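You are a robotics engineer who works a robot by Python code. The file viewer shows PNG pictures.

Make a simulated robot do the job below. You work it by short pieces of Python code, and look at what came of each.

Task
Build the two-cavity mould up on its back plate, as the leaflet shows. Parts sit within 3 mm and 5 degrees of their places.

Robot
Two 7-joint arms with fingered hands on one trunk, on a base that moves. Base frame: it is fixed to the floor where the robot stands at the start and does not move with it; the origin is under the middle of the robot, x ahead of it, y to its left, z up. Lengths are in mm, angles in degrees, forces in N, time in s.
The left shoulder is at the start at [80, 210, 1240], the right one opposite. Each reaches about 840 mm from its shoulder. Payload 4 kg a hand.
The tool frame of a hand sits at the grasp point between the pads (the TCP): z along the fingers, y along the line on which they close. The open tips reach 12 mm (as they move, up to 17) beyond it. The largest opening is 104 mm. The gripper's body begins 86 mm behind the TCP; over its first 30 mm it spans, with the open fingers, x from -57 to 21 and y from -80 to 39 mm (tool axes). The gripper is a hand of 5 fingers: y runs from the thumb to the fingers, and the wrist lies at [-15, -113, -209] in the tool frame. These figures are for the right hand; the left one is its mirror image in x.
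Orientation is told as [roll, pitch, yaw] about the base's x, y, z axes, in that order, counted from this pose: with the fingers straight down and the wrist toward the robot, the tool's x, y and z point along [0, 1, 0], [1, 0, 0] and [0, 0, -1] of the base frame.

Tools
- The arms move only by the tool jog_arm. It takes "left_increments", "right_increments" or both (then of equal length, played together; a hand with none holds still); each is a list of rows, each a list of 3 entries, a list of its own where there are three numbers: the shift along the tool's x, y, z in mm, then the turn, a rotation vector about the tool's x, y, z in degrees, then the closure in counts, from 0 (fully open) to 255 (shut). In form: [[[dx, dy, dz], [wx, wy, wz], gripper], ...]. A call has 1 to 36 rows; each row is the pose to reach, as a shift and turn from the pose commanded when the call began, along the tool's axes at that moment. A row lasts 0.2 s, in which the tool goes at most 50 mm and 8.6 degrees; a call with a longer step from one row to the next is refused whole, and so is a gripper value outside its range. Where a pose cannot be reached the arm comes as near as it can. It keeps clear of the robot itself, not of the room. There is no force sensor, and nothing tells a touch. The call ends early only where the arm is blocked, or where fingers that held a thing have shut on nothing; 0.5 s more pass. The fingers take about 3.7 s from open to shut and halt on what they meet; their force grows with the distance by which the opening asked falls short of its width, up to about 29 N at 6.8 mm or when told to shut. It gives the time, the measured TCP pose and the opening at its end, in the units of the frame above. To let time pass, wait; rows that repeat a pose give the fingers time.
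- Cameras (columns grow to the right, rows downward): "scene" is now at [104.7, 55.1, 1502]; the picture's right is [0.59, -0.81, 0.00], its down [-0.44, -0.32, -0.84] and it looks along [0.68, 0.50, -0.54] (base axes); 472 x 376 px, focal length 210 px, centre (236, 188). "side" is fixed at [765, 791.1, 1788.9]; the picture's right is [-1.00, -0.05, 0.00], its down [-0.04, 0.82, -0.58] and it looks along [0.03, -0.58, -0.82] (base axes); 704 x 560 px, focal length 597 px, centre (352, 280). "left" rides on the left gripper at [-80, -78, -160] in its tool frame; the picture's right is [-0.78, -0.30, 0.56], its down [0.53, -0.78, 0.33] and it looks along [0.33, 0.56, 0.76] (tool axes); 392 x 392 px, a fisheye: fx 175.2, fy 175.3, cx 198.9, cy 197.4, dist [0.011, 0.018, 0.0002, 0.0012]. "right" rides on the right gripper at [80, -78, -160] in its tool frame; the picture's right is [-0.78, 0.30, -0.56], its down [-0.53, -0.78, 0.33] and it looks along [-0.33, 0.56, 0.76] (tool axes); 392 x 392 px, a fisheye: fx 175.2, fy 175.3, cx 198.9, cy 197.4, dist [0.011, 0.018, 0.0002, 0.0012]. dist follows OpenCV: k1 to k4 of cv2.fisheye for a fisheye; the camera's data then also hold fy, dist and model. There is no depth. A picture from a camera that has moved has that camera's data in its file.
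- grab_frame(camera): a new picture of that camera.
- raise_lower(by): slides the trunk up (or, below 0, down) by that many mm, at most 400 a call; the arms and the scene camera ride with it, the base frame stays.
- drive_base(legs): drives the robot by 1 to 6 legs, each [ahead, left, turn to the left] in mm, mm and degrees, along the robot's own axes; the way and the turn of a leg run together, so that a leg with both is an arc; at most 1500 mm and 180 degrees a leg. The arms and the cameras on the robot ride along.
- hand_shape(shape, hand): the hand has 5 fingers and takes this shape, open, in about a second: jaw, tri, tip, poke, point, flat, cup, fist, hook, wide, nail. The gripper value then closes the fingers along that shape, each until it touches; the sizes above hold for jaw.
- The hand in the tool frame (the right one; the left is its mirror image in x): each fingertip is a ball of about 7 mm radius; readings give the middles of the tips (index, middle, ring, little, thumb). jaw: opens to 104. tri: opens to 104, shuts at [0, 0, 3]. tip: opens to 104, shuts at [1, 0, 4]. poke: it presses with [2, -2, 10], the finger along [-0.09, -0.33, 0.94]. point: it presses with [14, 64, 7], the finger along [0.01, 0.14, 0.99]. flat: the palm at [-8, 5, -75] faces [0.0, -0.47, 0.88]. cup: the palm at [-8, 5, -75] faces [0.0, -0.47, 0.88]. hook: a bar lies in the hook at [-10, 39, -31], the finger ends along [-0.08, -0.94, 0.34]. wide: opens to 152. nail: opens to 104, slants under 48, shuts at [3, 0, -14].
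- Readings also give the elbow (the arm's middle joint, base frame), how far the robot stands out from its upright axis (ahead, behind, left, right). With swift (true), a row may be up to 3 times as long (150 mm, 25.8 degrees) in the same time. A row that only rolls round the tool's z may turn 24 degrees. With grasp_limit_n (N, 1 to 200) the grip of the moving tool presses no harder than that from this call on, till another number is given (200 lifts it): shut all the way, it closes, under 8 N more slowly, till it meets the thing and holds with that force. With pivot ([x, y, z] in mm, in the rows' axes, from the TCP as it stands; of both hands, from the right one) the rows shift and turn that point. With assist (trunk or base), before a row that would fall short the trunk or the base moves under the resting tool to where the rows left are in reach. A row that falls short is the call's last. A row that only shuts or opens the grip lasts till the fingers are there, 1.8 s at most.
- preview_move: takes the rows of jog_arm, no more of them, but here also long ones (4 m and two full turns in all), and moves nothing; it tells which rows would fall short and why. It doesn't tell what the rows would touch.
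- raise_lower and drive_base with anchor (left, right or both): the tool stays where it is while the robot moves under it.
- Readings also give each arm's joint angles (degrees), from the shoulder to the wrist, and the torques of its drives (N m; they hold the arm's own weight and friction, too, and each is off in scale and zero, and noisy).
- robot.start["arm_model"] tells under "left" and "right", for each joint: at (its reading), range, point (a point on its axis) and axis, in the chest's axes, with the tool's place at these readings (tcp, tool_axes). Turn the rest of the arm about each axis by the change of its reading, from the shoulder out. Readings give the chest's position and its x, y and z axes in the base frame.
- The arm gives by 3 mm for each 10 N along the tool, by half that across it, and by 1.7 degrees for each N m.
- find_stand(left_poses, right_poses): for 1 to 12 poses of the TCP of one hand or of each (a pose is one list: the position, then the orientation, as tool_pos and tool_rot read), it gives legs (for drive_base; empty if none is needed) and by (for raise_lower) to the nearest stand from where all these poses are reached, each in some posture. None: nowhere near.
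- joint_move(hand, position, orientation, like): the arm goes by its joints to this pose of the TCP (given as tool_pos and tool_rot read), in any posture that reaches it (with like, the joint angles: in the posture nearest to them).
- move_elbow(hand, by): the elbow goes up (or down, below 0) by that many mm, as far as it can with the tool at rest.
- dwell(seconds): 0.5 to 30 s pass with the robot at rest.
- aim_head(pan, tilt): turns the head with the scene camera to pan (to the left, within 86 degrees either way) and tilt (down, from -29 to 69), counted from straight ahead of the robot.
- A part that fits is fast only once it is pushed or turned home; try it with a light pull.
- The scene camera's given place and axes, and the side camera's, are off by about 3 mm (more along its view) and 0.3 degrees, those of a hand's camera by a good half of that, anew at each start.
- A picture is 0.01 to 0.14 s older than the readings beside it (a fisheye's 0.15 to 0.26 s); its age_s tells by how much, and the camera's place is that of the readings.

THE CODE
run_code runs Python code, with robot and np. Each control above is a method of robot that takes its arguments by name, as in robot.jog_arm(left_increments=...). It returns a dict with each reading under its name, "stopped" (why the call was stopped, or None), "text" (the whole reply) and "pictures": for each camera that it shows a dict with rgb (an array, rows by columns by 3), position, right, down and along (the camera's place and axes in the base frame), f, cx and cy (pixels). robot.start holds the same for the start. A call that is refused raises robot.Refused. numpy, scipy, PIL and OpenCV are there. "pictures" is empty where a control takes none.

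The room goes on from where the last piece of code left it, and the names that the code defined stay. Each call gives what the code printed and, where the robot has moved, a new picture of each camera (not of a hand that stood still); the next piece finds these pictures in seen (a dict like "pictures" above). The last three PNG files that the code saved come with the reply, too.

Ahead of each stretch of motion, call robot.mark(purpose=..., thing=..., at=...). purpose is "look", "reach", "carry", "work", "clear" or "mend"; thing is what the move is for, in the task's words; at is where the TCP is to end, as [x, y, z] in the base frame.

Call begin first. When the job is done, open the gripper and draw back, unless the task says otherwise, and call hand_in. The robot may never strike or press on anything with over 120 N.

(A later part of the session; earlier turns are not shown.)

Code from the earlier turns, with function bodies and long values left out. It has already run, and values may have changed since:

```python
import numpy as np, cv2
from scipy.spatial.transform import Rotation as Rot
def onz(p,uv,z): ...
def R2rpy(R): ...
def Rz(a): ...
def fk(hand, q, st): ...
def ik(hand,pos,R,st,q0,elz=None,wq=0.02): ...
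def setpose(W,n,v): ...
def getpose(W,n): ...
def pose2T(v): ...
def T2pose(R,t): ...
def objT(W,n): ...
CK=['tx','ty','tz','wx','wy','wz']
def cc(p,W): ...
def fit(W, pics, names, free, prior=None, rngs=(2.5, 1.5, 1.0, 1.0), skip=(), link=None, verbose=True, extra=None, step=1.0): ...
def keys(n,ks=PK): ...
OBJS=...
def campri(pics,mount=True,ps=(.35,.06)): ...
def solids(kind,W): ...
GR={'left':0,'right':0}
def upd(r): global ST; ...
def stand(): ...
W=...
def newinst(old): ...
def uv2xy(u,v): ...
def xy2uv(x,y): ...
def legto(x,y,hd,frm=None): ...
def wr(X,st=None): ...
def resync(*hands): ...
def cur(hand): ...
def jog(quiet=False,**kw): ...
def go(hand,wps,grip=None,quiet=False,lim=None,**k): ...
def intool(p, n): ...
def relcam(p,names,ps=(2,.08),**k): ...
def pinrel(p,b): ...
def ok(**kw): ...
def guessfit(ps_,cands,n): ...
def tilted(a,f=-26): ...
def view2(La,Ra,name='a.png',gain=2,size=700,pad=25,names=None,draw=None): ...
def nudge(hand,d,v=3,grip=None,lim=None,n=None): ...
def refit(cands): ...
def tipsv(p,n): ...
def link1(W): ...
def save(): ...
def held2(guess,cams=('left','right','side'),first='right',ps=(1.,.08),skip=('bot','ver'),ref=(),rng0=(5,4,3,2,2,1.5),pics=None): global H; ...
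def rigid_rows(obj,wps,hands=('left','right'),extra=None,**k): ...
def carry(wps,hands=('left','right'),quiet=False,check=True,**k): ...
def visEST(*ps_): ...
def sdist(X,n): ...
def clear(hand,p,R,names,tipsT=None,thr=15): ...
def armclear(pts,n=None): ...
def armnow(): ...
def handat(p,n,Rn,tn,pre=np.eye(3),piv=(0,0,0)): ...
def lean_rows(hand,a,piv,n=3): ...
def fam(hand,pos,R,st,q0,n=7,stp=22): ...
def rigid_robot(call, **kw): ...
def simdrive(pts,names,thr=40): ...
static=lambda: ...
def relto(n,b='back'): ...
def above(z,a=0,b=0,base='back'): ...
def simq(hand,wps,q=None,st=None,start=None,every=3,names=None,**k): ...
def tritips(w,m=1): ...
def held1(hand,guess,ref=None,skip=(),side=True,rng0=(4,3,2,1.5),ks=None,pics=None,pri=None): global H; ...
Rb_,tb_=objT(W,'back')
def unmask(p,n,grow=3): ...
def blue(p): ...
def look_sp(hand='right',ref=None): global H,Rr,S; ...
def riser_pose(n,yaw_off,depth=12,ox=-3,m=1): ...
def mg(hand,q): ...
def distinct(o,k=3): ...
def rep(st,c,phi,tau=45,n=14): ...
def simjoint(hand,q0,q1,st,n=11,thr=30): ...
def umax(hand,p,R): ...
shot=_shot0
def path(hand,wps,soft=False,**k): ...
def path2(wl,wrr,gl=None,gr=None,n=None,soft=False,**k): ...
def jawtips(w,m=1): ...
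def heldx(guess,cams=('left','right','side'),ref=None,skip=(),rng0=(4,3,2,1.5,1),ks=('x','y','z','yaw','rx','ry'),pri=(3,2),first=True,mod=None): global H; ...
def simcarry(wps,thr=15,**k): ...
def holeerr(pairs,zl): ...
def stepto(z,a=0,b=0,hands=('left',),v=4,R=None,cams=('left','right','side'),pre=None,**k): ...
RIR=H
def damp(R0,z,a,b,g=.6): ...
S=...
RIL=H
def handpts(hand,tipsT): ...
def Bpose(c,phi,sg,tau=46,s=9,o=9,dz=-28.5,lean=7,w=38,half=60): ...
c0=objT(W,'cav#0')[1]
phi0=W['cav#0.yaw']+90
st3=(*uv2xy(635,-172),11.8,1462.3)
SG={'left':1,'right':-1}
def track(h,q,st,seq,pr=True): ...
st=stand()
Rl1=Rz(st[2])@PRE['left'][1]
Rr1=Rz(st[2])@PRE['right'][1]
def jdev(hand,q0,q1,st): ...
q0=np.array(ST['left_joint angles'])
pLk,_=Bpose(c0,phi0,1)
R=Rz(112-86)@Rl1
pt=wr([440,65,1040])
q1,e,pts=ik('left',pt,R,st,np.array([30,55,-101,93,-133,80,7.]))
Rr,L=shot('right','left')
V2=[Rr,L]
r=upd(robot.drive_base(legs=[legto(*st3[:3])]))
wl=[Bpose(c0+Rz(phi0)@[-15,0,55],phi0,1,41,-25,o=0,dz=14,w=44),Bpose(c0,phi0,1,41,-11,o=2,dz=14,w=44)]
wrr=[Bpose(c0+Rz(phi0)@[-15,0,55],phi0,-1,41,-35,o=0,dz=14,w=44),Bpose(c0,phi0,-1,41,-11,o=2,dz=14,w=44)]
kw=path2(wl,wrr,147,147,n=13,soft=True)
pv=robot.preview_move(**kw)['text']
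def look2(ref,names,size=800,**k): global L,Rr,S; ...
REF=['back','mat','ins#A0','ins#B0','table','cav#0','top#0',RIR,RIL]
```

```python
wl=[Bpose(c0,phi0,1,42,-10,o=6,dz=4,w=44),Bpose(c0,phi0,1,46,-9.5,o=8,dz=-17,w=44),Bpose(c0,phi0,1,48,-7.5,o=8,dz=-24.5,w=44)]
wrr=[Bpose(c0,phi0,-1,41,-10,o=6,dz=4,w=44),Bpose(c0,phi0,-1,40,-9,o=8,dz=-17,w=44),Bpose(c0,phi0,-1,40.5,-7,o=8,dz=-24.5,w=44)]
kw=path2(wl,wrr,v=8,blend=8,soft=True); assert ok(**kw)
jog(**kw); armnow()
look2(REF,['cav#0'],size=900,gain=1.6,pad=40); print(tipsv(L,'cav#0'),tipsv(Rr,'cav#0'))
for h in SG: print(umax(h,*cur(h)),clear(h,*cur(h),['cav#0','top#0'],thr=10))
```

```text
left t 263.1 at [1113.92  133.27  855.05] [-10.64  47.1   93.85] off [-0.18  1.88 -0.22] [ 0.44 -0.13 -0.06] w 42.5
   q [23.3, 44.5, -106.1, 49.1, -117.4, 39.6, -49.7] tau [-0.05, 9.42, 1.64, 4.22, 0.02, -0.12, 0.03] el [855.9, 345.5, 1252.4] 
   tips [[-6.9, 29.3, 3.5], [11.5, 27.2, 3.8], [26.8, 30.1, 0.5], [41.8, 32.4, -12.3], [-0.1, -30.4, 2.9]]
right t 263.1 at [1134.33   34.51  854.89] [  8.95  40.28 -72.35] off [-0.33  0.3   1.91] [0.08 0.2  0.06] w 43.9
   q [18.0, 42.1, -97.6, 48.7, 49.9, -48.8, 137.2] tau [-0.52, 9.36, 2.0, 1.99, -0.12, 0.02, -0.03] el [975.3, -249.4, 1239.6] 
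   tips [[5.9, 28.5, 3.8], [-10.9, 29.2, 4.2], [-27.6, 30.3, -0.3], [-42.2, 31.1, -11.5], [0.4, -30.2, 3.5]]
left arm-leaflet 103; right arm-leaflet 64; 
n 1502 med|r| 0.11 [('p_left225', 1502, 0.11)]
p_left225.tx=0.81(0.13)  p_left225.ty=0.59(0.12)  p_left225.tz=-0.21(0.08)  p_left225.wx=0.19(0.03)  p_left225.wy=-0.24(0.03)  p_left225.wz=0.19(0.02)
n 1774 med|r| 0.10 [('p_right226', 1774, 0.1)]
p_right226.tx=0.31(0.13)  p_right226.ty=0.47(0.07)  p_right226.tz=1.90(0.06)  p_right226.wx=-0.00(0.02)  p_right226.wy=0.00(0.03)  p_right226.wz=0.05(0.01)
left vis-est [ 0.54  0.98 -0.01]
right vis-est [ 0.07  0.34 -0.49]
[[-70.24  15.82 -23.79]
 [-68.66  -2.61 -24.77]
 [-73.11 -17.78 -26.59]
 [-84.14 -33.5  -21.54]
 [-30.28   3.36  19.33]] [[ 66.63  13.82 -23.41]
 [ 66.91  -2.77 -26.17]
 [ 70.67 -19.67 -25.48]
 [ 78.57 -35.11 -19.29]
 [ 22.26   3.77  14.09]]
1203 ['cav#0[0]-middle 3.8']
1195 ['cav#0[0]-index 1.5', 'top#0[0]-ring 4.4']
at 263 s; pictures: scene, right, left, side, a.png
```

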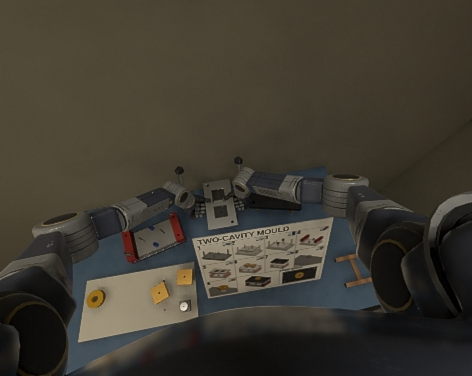

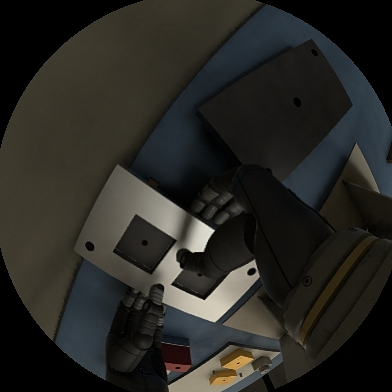

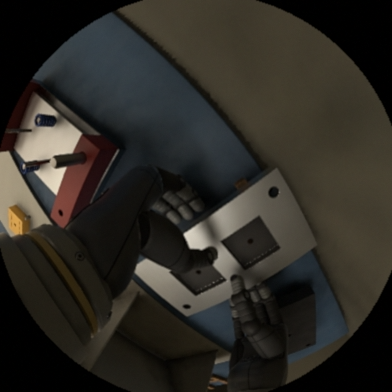

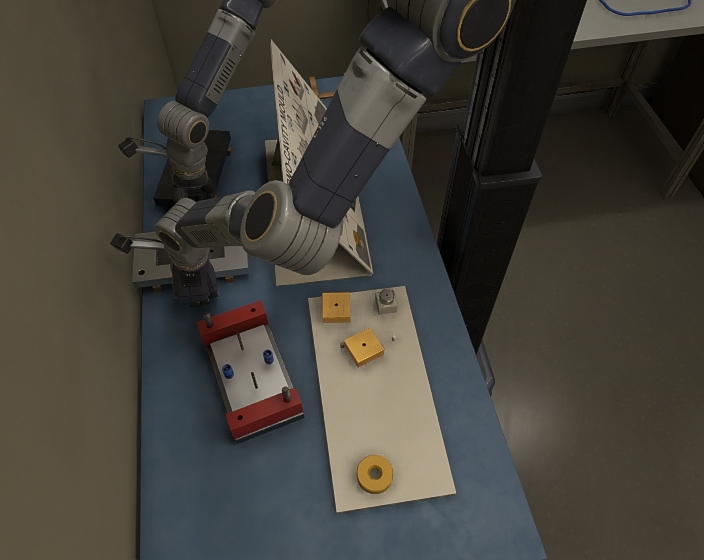

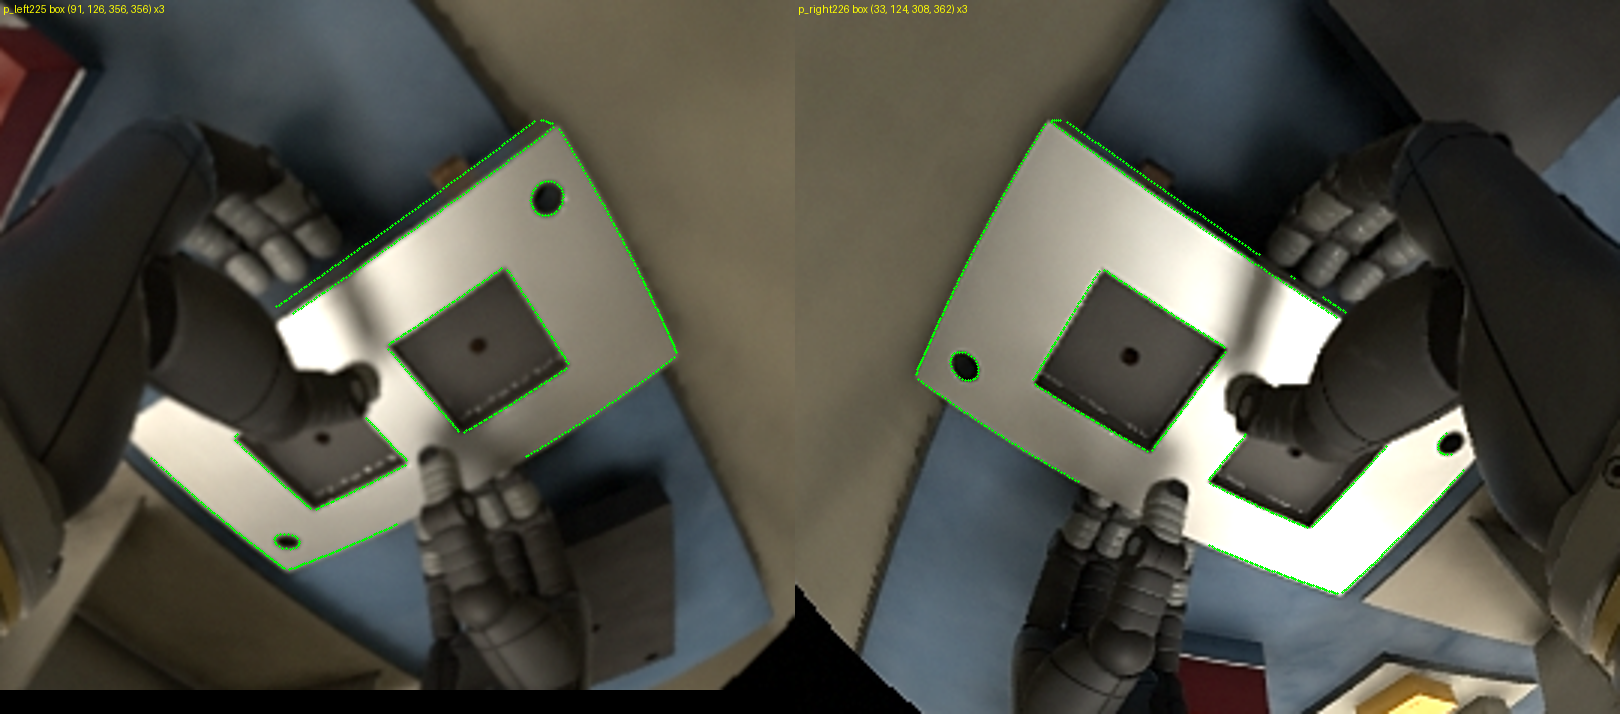

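```python
def rows_to(hand,poses,gs):
    p0,Rc=cur(hand); return [[(Rc.T@(p-p0)).round(3).tolist(),Rot.from_matrix(Rc.T@R).as_rotvec(degrees=True).round(4).tolist(),int(g)] for (p,R),g in zip(poses,gs)]
ss=[-6,-3.5,0,3,6,8.5,10,10.3]; dzs=[-26.5,-28,-28.3,-28.3,-28.3,-28.3,-28.2,-28.2]; ws=[43,43,43,43,39.5,36,36,36]; gs=[147,147,147,147,156,165,165,165]
tR=[41,42,43.5,45,46,46.7,47,47]; tL=[48,48.3,48.6,49,49,49,49,49]
kw=dict(left_increments=rows_to('left',[Bpose(c0,phi0,1,t,s,o=7.5,dz=d,w=w) for t,s,d,w in zip(tL,ss,dzs,ws)],gs),
        right_increments=rows_to('right',[Bpose(c0,phi0,-1,t,s,o=8.5,dz=d,w=w) for t,s,d,w in zip(tR,ss,dzs,ws)],gs))
pv=robot.preview_move(**kw)['text']; print(pv[:300]); assert 'every row is in reach' in pv
jog(grasp_limit_n=25,**kw); armnow()
H='cav#0'; REF=['back','mat','ins#A0','ins#B0','table','top#0',RIR,RIL]
def held3(guess,cams=('left','right','side'),skip=('bot','ver'),rng0=(4,3,2,1.5,1),ps=(1.2,.12),ref=None,mod=None):
    global H,L,Rr,S,PS
    ref=[n for n in (REF if ref is None else ref) if n in OBJS and n!=H]; H=newinst(H); setpose(W,H,guess); PS=shot(*cams); L,Rr=PS[:2]; S=PS[-1]
    if mod: [mod(p) for p in PS]
    pp=campri(PS[:2],mount=False,ps=ps)
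    for k,b in zip(CK,(1.0,.8,0,.2,-.22,.15)): pp[L['id']+'.'+k]=(b,pp[L['id']+'.'+k][1])
    pp[Rr['id']+'.tz']=(1.5,ps[0])
    for k in pp: W[k]=pp[k][0]
    fit(W,PS[:2],ref,list(pp),pp,verbose=0,rngs=(2.5,1.5,1))
    fit(W,PS[:2],[H],keys(H),rngs=rng0,skip=skip,verbose=0)
    fit(W,PS,[H]+ref,list(pp)+keys(H),pp,rngs=(2,1.5,1,1),skip=skip,verbose=1)
    for p in (L,Rr): print(p['cam'],'vis-est',intool(p,None)[0]-cur(p['cam'])[0],'tips',tipsv(p,H).round(1).tolist())
    print(H,getpose(W,H),'rel',relto(H))
held3(getpose(W,H)); visEST(L,Rr); view2(L,Rr,size=900,gain=1.6,pad=30)
```

```text
every row is in reach
left fingertips at the last pose, as now bent (base frame): [[1121.0, 134.0, 825.0], [1104.0, 130.0, 824.0], [1088.0, 131.0, 822.0], [1070.0, 138.0, 827.0], [1117.0, 95.0, 869.0]]
right fingertips at the last pose, as now bent (base frame): [[1144.0, 32.0, 827.0], [1127.0, 29.0
left t 265.2 at [1117.26  122.9   851.16] [-10.31  47.13  93.82] off [0.31 5.99 2.32] [ 1.37  0.28 -0.19] w 37.2
   q [19.6, 44.3, -104.5, 46.2, -115.8, 39.3, -50.5] tau [-2.6, 4.52, 0.92, 5.59, 0.77, -0.91, 0.01] el [862.8, 331.7, 1251.4] 
   tips [[-6.0, 27.8, 4.1], [10.5, 23.3, 3.7], [27.2, 26.2, 1.8], [42.0, 28.2, -11.8], [0.5, -27.5, 3.2]]
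right t 265.2 at [1134.19   43.29  851.7 ] [ 10.17  45.66 -71.06] off [ 1.38 -2.8   3.32] [-0.85 -0.26 -0.26] w 38.5
   q [19.0, 40.3, -95.0, 46.3, 54.6, -44.0, 129.3] tau [-2.35, 5.86, 1.21, 3.5, 0.64, 0.7, -0.03] el [964.8, -249.6, 1233.7] 
   tips [[5.9, 28.5, 4.0], [-11.1, 24.2, 4.3], [-27.0, 25.9, 0.3], [-42.2, 28.1, -11.8], [0.8, -26.7, 3.6]]
left arm-leaflet 100; right arm-leaflet 56; 
n 4253 med|r| 0.10 [('p_left228', 1262, 0.1), ('p_right229', 1353, 0.09), ('p_side230', 1638, 0.12)]
cav#156.x=1119.88(0.07)  cav#156.y=79.99(0.08)  cav#156.z=856.27(0.10)  cav#156.yaw=-78.27(0.04)  cav#156.rx=0.12(0.05)  cav#156.ry=0.07(0.08)
left vis-est [ 0.96 -0.37  0.41] tips [[-57.7, 15.9, -27.1], [-55.1, -1.0, -25.5], [-58.6, -17.4, -28.3], [-70.1, -33.0, -22.4], [-21.0, 4.2, 13.1]]
right vis-est [ 1.02 -1.6   0.2 ] tips [[55.7, 15.5, -28.7], [52.5, -1.8, -28.0], [56.6, -17.7, -28.4], [66.8, -33.7, -23.5], [17.7, 5.5, 10.4]]
cav#156 [1119.88   79.99  856.27  -78.27    0.12    0.07] rel [  31.15 -289.99   17.99 -103.88    0.12    0.07]
at 265 s; pictures: scene, right, left, side, a.png
```

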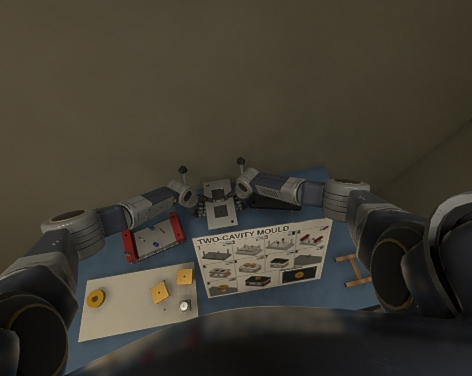

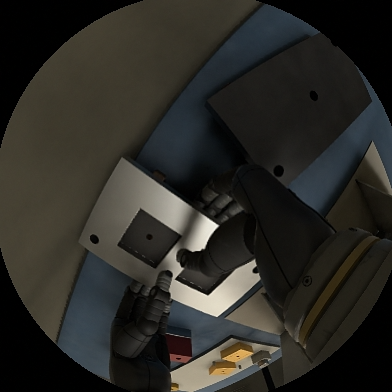

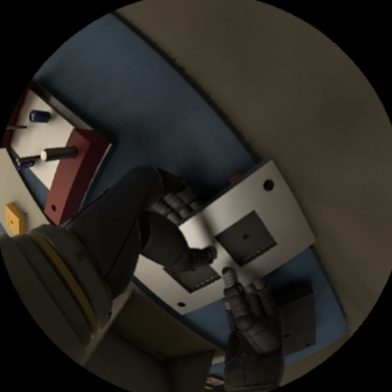

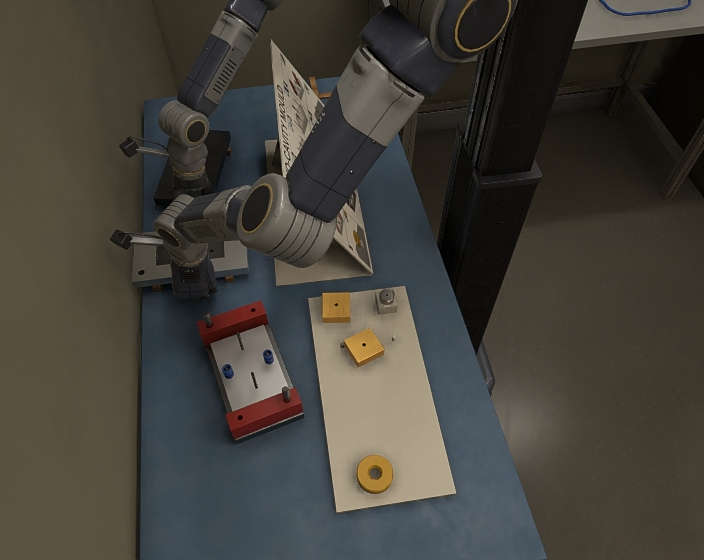

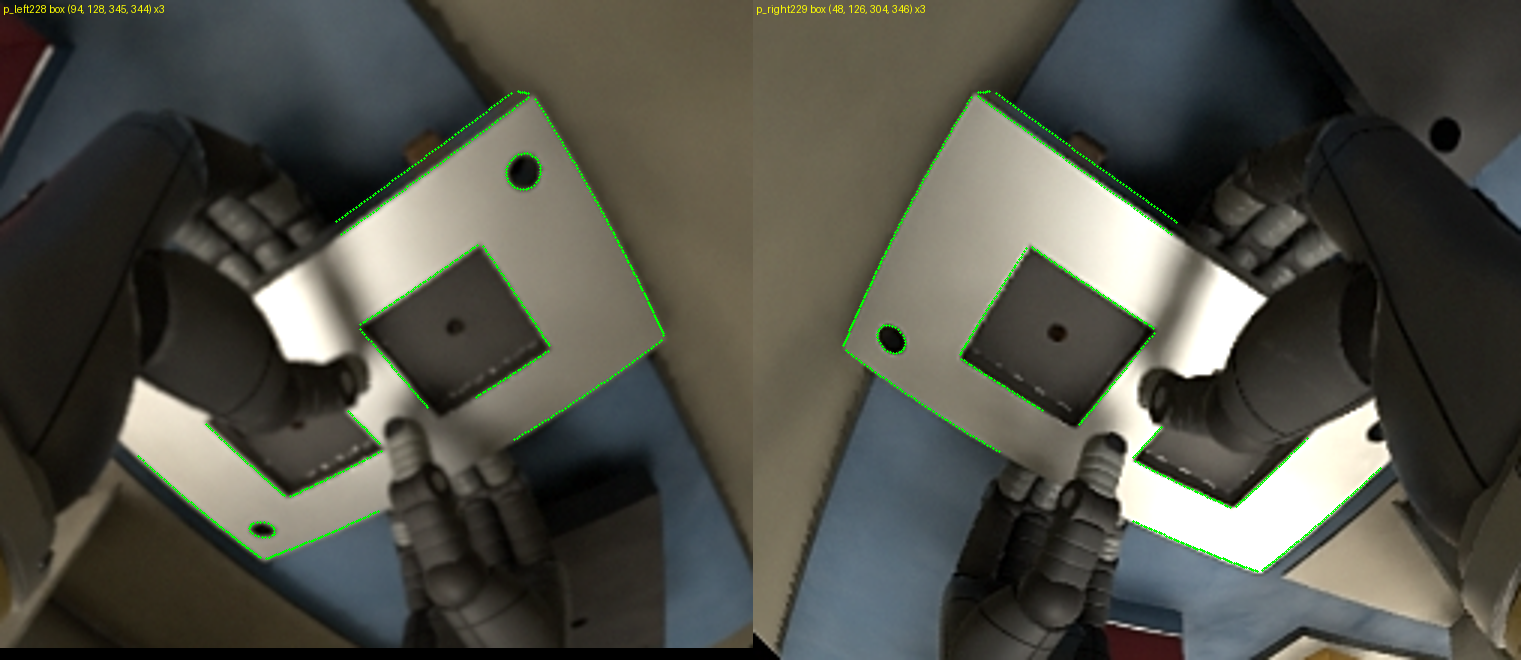

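```python
def force(hand,dtau):
    q=np.array(ST[hand+'_joint angles']); st=stand(); p0=fk(hand,q,st)[0]; J=np.array([(fk(hand,q+np.eye(7)[j]*.01,st)[0]-p0)/np.radians(.01)/1000 for j in range(7)])
    return -np.linalg.lstsq(J,np.array(dtau),rcond=None)[0]
TAU0={'left':np.array([-0.05, 9.42, 1.64, 4.22, 0.02, -0.12, 0.03]),'right':np.array([-0.52, 9.36, 2.0, 1.99, -0.12, 0.02, -0.03])}
for h in SG: print(h,force(h,ST[h+'_joint torques']-TAU0[h]))
robot.mark(purpose='carry',thing='cavity plate',at=Bpose(tb_+[0,0,62],115.6,1)[0].round(1).tolist())
def mv2(dl,dr,v=3,gl=None,gr=None,lim=None,n=None,quiet=False):
    kw=path2([(cur('left')[0]+dl,cur('left')[1])],[(cur('right')[0]+dr,cur('right')[1])],gl,gr,v=v,n=n,soft=True)
    if lim: kw['grasp_limit_n']=lim
    return jog(quiet,**kw)
mv2([0,0,8],[0,0,8],v=2.5)
for h in SG: print(h,force(h,ST[h+'_joint torques']-TAU0[h]))
held3(getpose(W,H)+[0,0,3,0,0,0]); visEST(L,Rr); view2(L,Rr,size=900,gain=1.6,pad=30)
```

```text
left [-2.68  7.76 10.96]
right [ 2.06 -5.16  4.87]
left t 266.9 at [1117.4   118.87  854.83] [-10.5   48.21  93.77] off [-0.82 -3.66 -4.74] [-1.07 -0.19  0.08] w 38.6
   q [21.3, 44.3, -105.1, 48.4, -116.3, 39.2, -50.0] tau [-0.94, 8.66, 2.32, 5.93, 0.55, -0.63, -0.11] el [857.2, 339.5, 1251.0] 
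   tips [[-6.2, 26.4, 3.5], [10.6, 27.2, 4.0], [28.0, 25.6, 0.2], [42.0, 28.2, -11.8], [-0.3, -25.7, 2.9]]
right t 266.9 at [1132.87   44.3   854.8 ] [  9.89  46.4  -71.22] off [-1.51  0.93 -3.11] [ 0.13  0.26 -0.12] w 38.0
   q [20.5, 40.2, -95.3, 48.3, 53.9, -44.6, 129.8] tau [-1.5, 9.25, 2.85, 4.87, 0.43, 1.23, -0.08] el [963.2, -254.4, 1235.7] 
   tips [[6.0, 25.6, 4.5], [-11.2, 28.2, 5.0], [-27.9, 26.3, 0.8], [-42.2, 28.1, -11.8], [0.8, -26.7, 3.6]]
left [ 0.55  2.73 -2.08]
right [ 1.69 -3.14 -4.77]
n 4246 med|r| 0.10 [('p_left231', 1273, 0.09), ('p_right232', 1332, 0.08), ('p_side233', 1641, 0.13)]
cav#157.x=1117.51(0.07)  cav#157.y=80.76(0.08)  cav#157.z=859.74(0.10)  cav#157.yaw=-78.05(0.04)  cav#157.rx=2.70(0.05)  cav#157.ry=0.04(0.08)
left vis-est [ 0.32 -0.63  0.98] tips [[-51.5, 15.8, -25.9], [-51.8, -0.9, -28.0], [-53.8, -18.5, -25.6], [-64.6, -32.8, -20.6], [-17.4, 6.6, 12.9]]
right vis-est [-0.16  0.88 -3.08] tips [[53.0, 15.5, -27.7], [54.3, -1.5, -31.3], [55.9, -18.5, -28.3], [66.2, -33.4, -22.0], [17.8, 7.6, 10.5]]
cav#157 [1117.51   80.76  859.74  -78.05    2.7     0.04] rel [  29.36 -288.27   21.45 -103.65    2.7     0.04]
at 267 s; pictures: scene, right, left, side, a.png
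```

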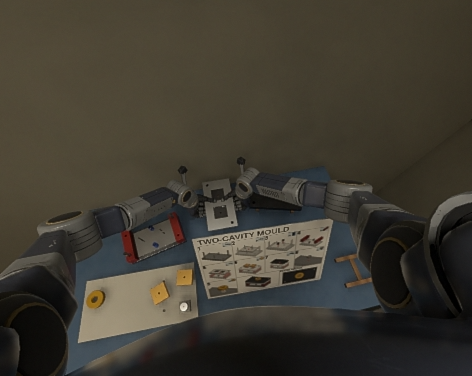

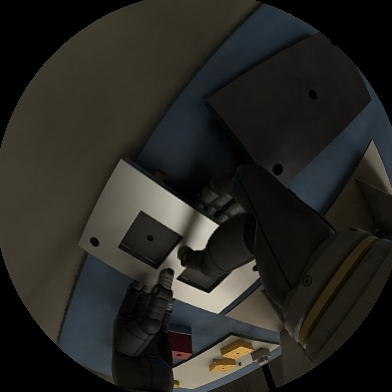

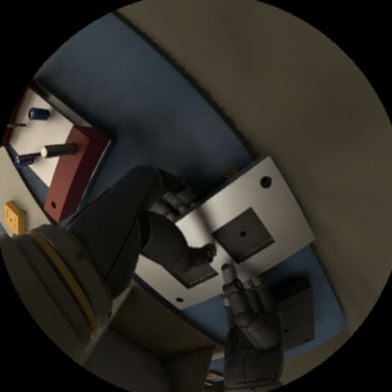

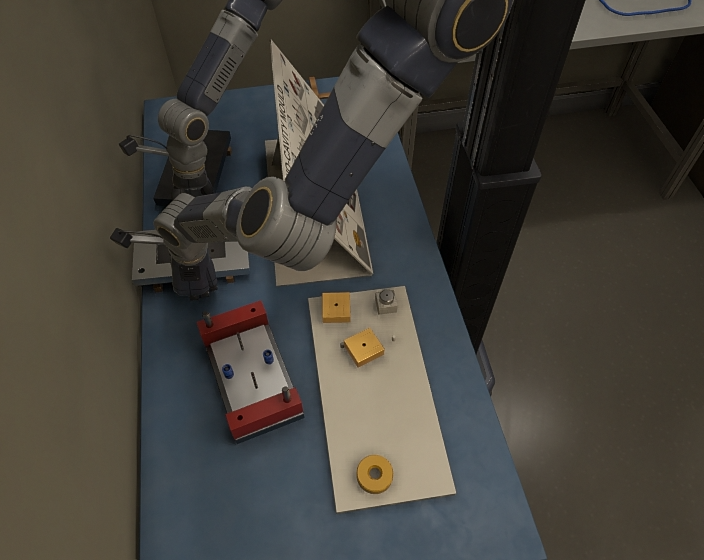

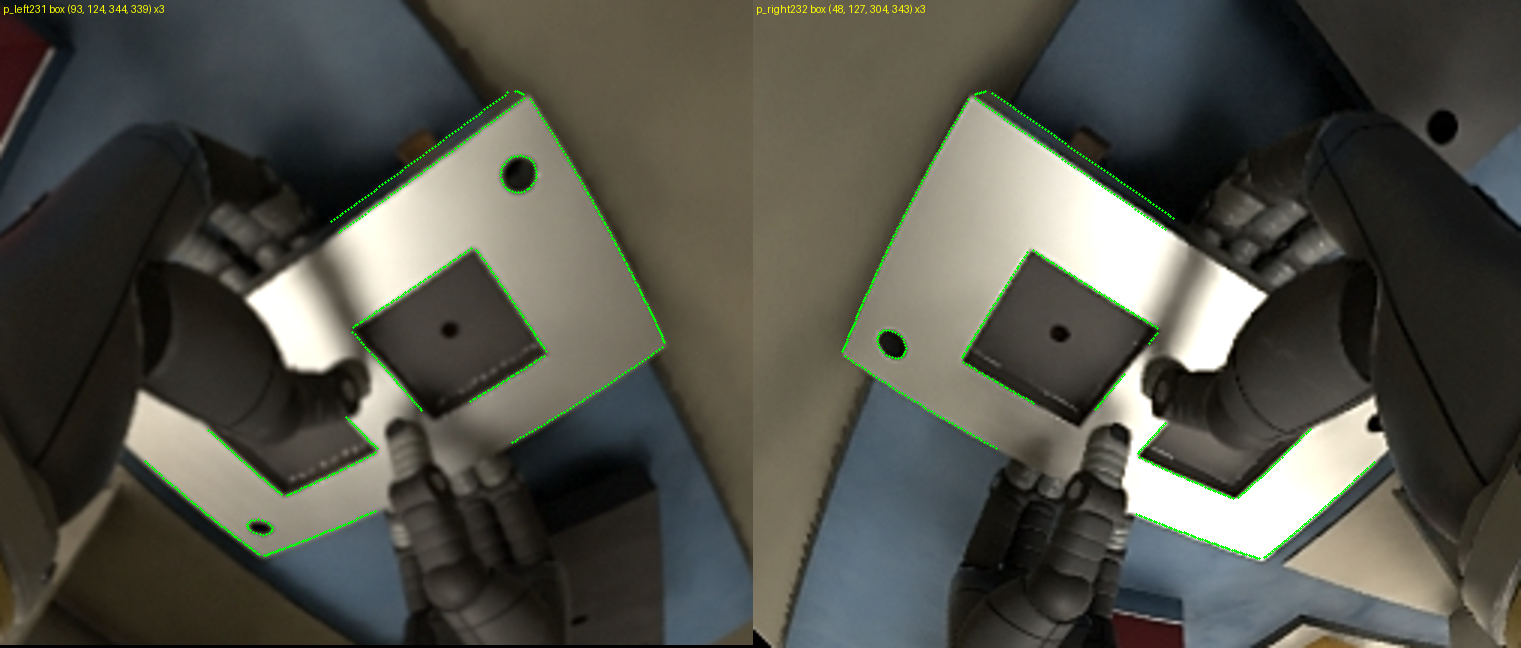

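```python
ad=Rz(phi0)@[0,1,0]
mv2(-ad*1+[0,0,7],ad*1.5+[0,0,7],v=2.5)
for h in SG: print(h,force(h,ST[h+'_joint torques']-TAU0[h]))
held3(getpose(W,H)+[0,0,6,0,1,0]); visEST(L,Rr); view2(L,Rr,size=900,gain=1.6,pad=30)
```

```text
left t 268.4 at [1115.26  117.83  860.41] [-10.32  48.32  93.77] off [-2.66  0.57 -2.4 ] [-0.11  0.11 -0.13] w 37.8
   q [22.2, 44.7, -105.6, 50.2, -117.0, 39.8, -48.9] tau [-1.08, 10.57, 3.64, 6.51, 0.55, -1.11, -0.06] el [859.5, 344.0, 1252.9] 
   tips [[-5.6, 25.3, 4.2], [10.7, 25.9, 3.8], [27.1, 26.8, 1.5], [42.7, 29.0, -12.5], [-0.3, -25.7, 2.9]]
right t 268.4 at [1132.85   45.7   861.33] [ 10.01  46.38 -71.09] off [-0.46 -0.39  0.75] [ 0.08  0.08 -0.03] w 37.1
   q [21.3, 40.5, -95.4, 50.0, 53.3, -45.8, 130.6] tau [-1.6, 9.81, 3.15, 4.96, 0.41, 1.2, -0.05] el [966.2, -256.6, 1234.9] 
   tips [[6.0, 25.6, 4.5], [-11.3, 25.7, 4.6], [-28.2, 26.8, -0.3], [-42.2, 28.1, -11.8], [0.8, -26.7, 3.6]]
left [-1.25  3.   -5.53]
right [ 1.3  -3.17 -5.67]
n 4210 med|r| 0.10 [('p_left234', 1265, 0.09), ('p_right235', 1304, 0.08), ('p_side236', 1641, 0.13)]
cav#158.x=1114.89(0.07)  cav#158.y=81.43(0.08)  cav#158.z=865.92(0.11)  cav#158.yaw=-76.96(0.04)  cav#158.rx=6.91(0.05)  cav#158.ry=-0.71(0.08)
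left vis-est [-0.52 -0.33 -1.37] tips [[-48.2, 14.7, -27.7], [-49.4, -1.5, -27.9], [-52.2, -17.9, -27.0], [-64.6, -33.1, -19.2], [-15.2, 8.5, 11.0]]
right vis-est [ 0.46  0.55 -0.67] tips [[52.3, 15.2, -29.3], [51.9, -2.1, -29.4], [55.8, -19.1, -26.9], [64.8, -33.3, -20.1], [17.5, 10.9, 9.8]]
cav#158 [1114.89   81.43  865.92  -76.96    6.91   -0.71] rel [  27.28 -286.54   27.64 -102.56    6.91   -0.71]
at 268 s; pictures: scene, right, left, side, a.png
```

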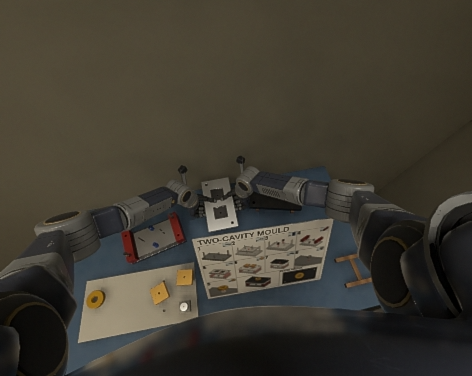

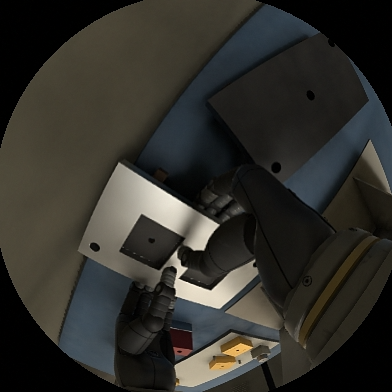

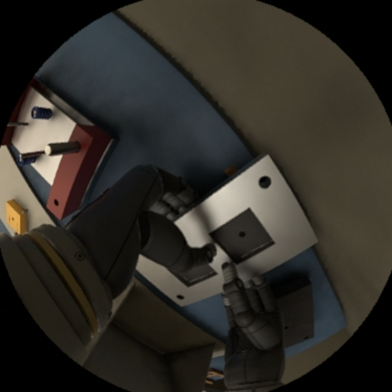

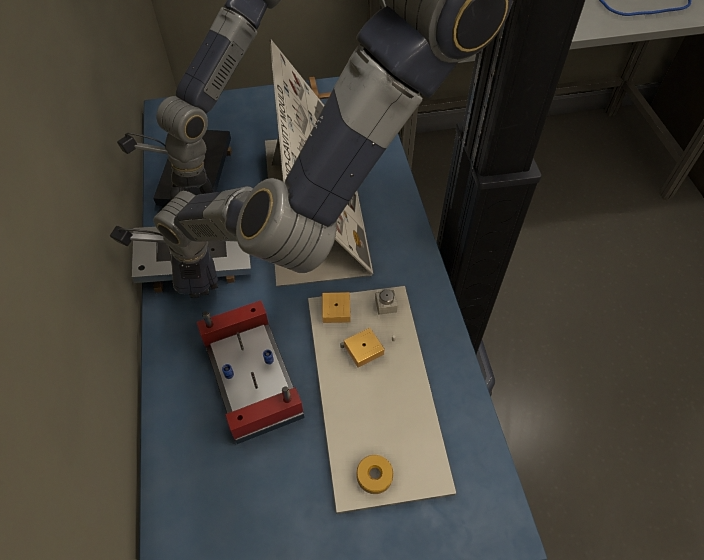

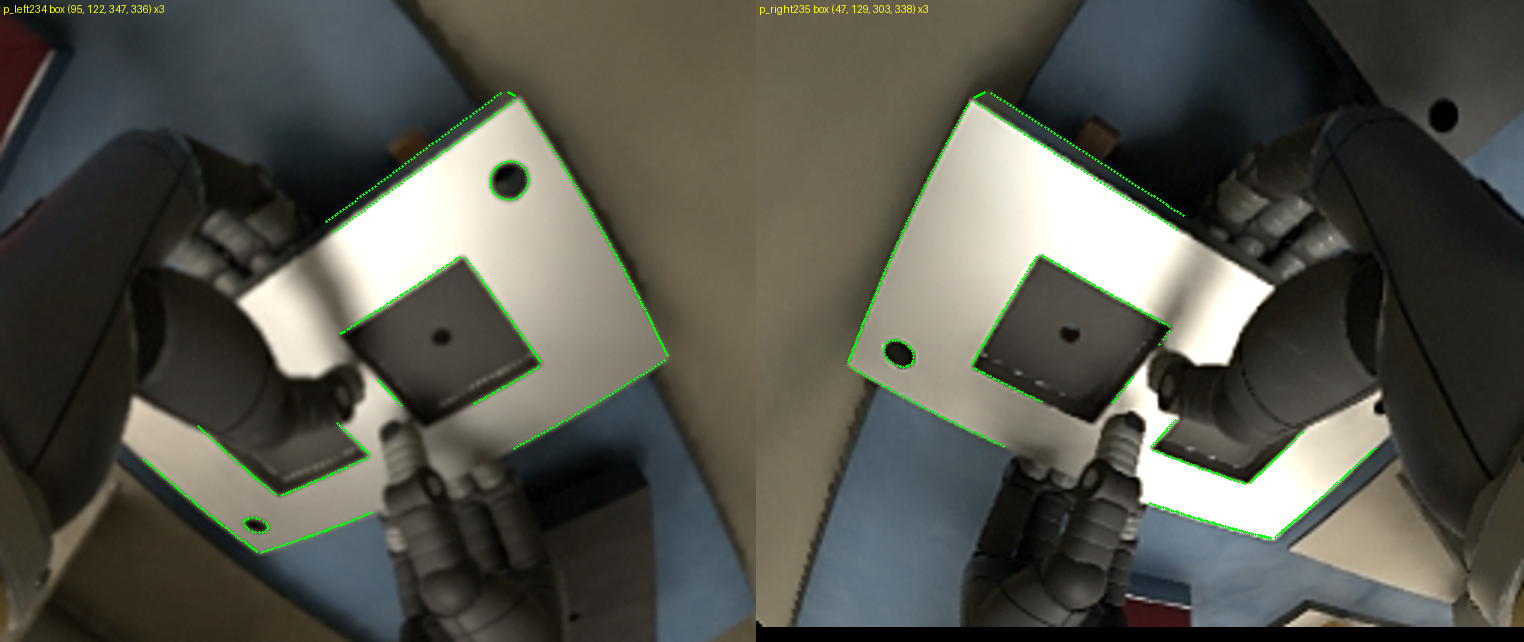

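```python
def Rp(yaw,rx=0,ry=0): return pose2T([0,0,0,yaw,rx,ry])[0]
Ro,to=objT(W,H); bd=Rz(phi0)@[1,0,0]
wps=[(to+[0,0,5],Rp(-77,6.5,-.7)),(to+[0,0,16]-bd*13,Rp(-77,3.5,-.3))]
carry(wps,v=5,w=1,blend=6,soft=True)
for h in SG: print(h,force(h,ST[h+'_joint torques']-TAU0[h]),umax(h,*cur(h)))
held3(T2pose(*wps[-1][::-1])); visEST(L,Rr); view2(L,Rr,size=900,gain=1.6,pad=30)
```

```text
left t 270.3 at [1102.18  114.63  875.67] [-5.36 48.72 97.42] off [-1.1   0.16 -0.51] [-0.43 -0.12 -0.13] w 38.0
   q [24.9, 46.3, -106.5, 55.3, -115.6, 44.8, -47.9] tau [-0.94, 11.22, 4.7, 6.62, 0.67, -1.11, 0.0] el [857.9, 352.5, 1259.9] 
   tips [[-5.6, 25.3, 4.2], [10.7, 25.9, 3.8], [28.3, 27.7, 1.1], [42.3, 27.1, -11.7], [-0.3, -25.7, 2.9]]
right t 270.3 at [1119.98   42.39  877.75] [  5.76  47.09 -74.2 ] off [-0.51 -1.4   2.42] [ 0.24 -0.38 -0.03] w 37.1
   q [24.6, 41.8, -97.4, 55.2, 55.2, -50.2, 131.5] tau [-1.42, 8.93, 3.31, 5.27, 0.67, 1.08, 0.0] el [970.6, -268.2, 1241.9] 
   tips [[6.0, 25.6, 4.5], [-11.3, 25.7, 4.6], [-26.3, 27.8, 0.0], [-42.4, 27.2, -11.2], [0.8, -26.7, 3.6]]
left [-2.06  2.86 -7.5 ] 1199
right [ 2.5  -2.81 -6.57] 1193
n 4267 med|r| 0.10 [('p_left237', 1322, 0.09), ('p_right238', 1341, 0.09), ('p_side239', 1604, 0.13)]
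cav#159.x=1101.63(0.08)  cav#159.y=78.20(0.09)  cav#159.z=881.59(0.11)  cav#159.yaw=-76.38(0.04)  cav#159.rx=5.23(0.05)  cav#159.ry=-0.81(0.08)
left vis-est [ 0.02 -0.45  0.35] tips [[-48.3, 14.6, -27.4], [-49.6, -1.6, -27.1], [-53.5, -19.1, -26.1], [-63.2, -32.4, -16.6], [-15.3, 9.2, 11.5]]
right vis-est [ 0.54  0.24 -0.35] tips [[52.2, 14.9, -29.3], [51.6, -2.3, -29.0], [55.9, -17.5, -27.2], [63.2, -33.6, -18.8], [17.7, 11.8, 10.3]]
cav#159 [1101.63   78.2   881.59  -76.38    5.23   -0.81] rel [  13.93 -283.72   43.31 -101.99    5.23   -0.81]
at 270 s; pictures: scene, right, left, side, a.png
```

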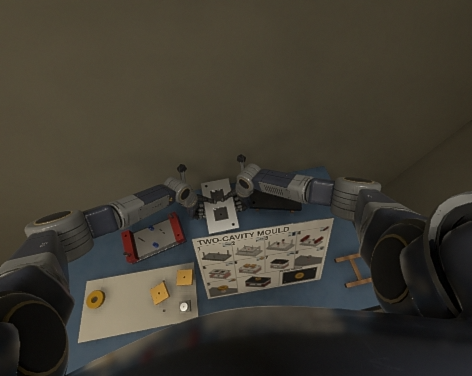

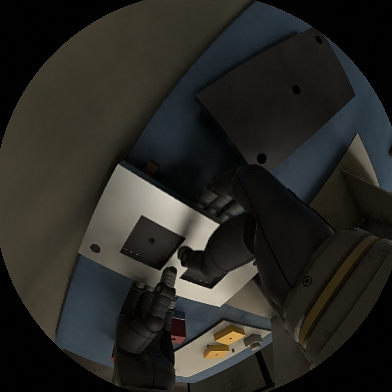

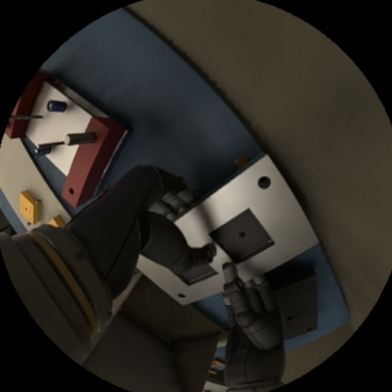

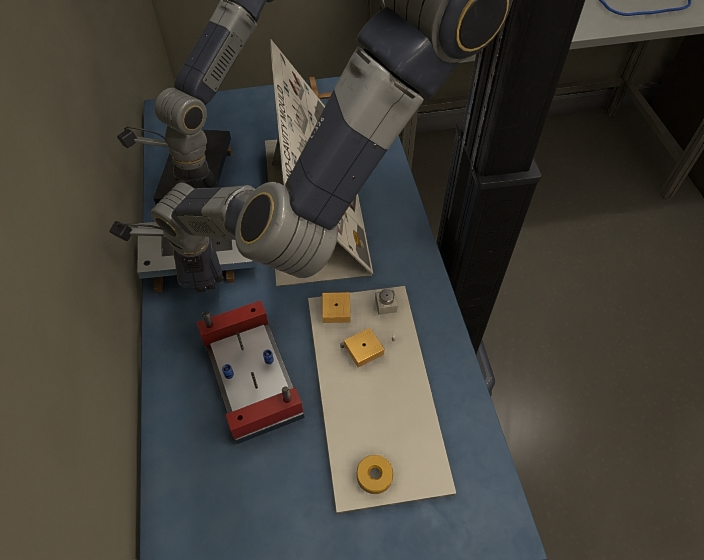

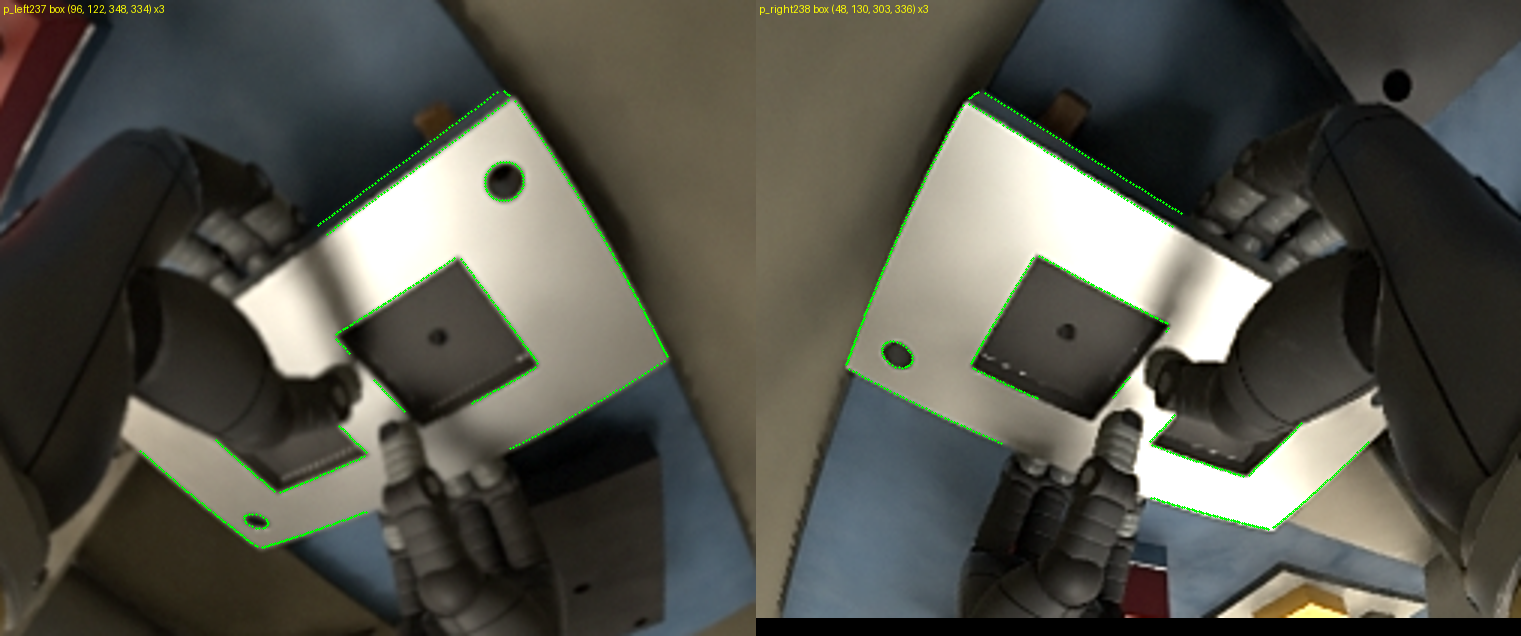

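```python
print(solids('leaf',W))
q1,q2=cc(V2[0],W),cc(V2[1],W)
for uv in [(283,72),(205,215)]: print('base corner',np.round(xy2uv(*onz(q1,uv,822)[:2])))
for uv in [(201,266),(205,290)]: print('base/brace',np.round(xy2uv(*onz(q2,uv,822)[:2])))
Ro,to=objT(W,H); print(xy2uv(*to[:2]))
wps=[(to+[0,0,25]-bd*22,Rp(-76.4,1.5,-.3)),(to+[0,0,93]-bd*32,Rp(-76.4,0,0))]
simcarry(wps,thr=60,v=12,w=1.2)
kw=rigid_rows(objT(W,H),wps,v=12,w=1.2)
for h in SG:
    p0,Rc=cur(h); print([umax(h,p0+Rc@rw[0],Rc@Rot.from_rotvec(rw[1],degrees=True).as_matrix()) for rw in kw[h+'_increments']])
```

```text
[('box', 0, 0, np.float64(150.30817599183305), np.float64(210.14637793825787), -0.6, 0)]
base corner [ 913. -525.]
base corner [949. -96.]
base/brace [ 951. -102.]
base/brace [ 930. -185.]
[1088.81 -184.93]
0 [1098.   78.  885.] umax 1197 []
1 [1092.   76.  893.] umax 1190 []
2 [1085.   75.  902.] umax 1183 []
3 [1081.   74.  913.] umax 1178 []
4 [1078.   73.  924.] umax 1175 []
5 [1076.   73.  935.] umax 1173 []
6 [1074.   73.  946.] umax 1171 []
7 [1073.   72.  958.] umax 1170 []
8 [1071.   72.  969.] umax 1168 []
9 [1070.   72.  975.] umax 1167 []
[1197, 1194, 1191, 1189, 1187, 1186, 1185, 1184, 1183, 1183]
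[1192, 1189, 1186, 1184, 1182, 1181, 1180, 1179, 1179, 1178]
at 270 s; pictures: none, as the robot has not moved
```

```python
carry(wps,v=12,w=1.2,soft=True)
for h in SG: print(h,force(h,ST[h+'_joint torques']-TAU0[h]),umax(h,*cur(h)))
held3(T2pose(*wps[-1][::-1])); visEST(L,Rr); view2(L,Rr,size=900,gain=1.6,pad=30)
st4=(*uv2xy(595,10),42,stand()[3]); simdrive([st4[:3]],static(),thr=40)
```

```text
left t 273.0 at [1070.53  108.59  968.82] [  2.59  48.   103.17] off [-0.49  1.1  -0.14] [-0.06 -0.03 -0.28] w 37.9
   q [33.6, 54.5, -107.4, 77.8, -115.2, 60.7, -37.5] tau [-0.44, 9.86, 5.58, 6.7, 0.62, -0.91, 0.05] el [852.2, 396.0, 1294.1] 
   tips [[-7.1, 26.0, 4.4], [10.7, 25.9, 3.8], [27.6, 26.0, 0.0], [41.0, 27.7, -11.6], [-0.3, -25.7, 2.9]]
right t 273.0 at [1087.55   36.79  969.5 ] [ -2.27  48.07 -80.  ] off [-1.37 -0.09  2.01] [ 0.33 -0.01  0.07] w 37.3
   q [35.0, 47.0, -98.7, 77.3, 57.1, -67.4, 138.5] tau [-1.27, 8.24, 4.09, 4.92, 0.77, 0.93, 0.03] el [970.6, -312.4, 1258.3] 
   tips [[6.7, 25.9, 4.5], [-11.3, 25.7, 4.6], [-26.5, 26.6, 0.1], [-42.6, 28.5, -12.5], [0.8, -26.7, 3.6]]
left [-1.43  2.86 -8.87] 1183
right [ 1.64 -3.61 -6.2 ] 1177
n 4433 med|r| 0.11 [('p_left240', 1582, 0.1), ('p_right241', 1335, 0.1), ('p_side242', 1516, 0.13)]
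cav#160.x=1071.18(0.10)  cav#160.y=72.53(0.11)  cav#160.z=975.20(0.12)  cav#160.yaw=-76.86(0.04)  cav#160.rx=-2.74(0.05)  cav#160.ry=-0.31(0.09)
left vis-est [ 0.57 -0.44  0.27] tips [[-48.2, 16.4, -27.4], [-49.1, -1.4, -27.2], [-52.6, -18.2, -25.0], [-62.7, -31.4, -18.6], [-14.5, 7.8, 11.5]]
right vis-est [ 0.04  0.37 -0.1 ] tips [[52.2, 15.9, -29.0], [51.6, -2.1, -29.3], [55.2, -17.4, -27.3], [65.5, -33.9, -20.8], [17.9, 10.0, 10.8]]
cav#160 [1071.18   72.53  975.2   -76.86   -2.74   -0.31] rel [ -15.99 -275.68  136.92 -102.47   -2.74   -0.31]
{'left arm': 137, 'right arm': 109, 'left back[1]-index': 28.8, 'left ej[4]-middle': 30.3, 'left ej[4]-index': 36.6, 'right back[1]-index': 27.7, 'left ej[2]-middle': 32.3, 'left back[4]-ring': 25.4, 'left ej[2]-index': 32.9, 'right ej[4]-middle': 29.6, 'left back[4]-middle': 24.1, 'right ej[2]-middle': 29.7, 'right back[4]-ring': 31.6}
at 273 s; pictures: scene, right, left, side, a.png
```

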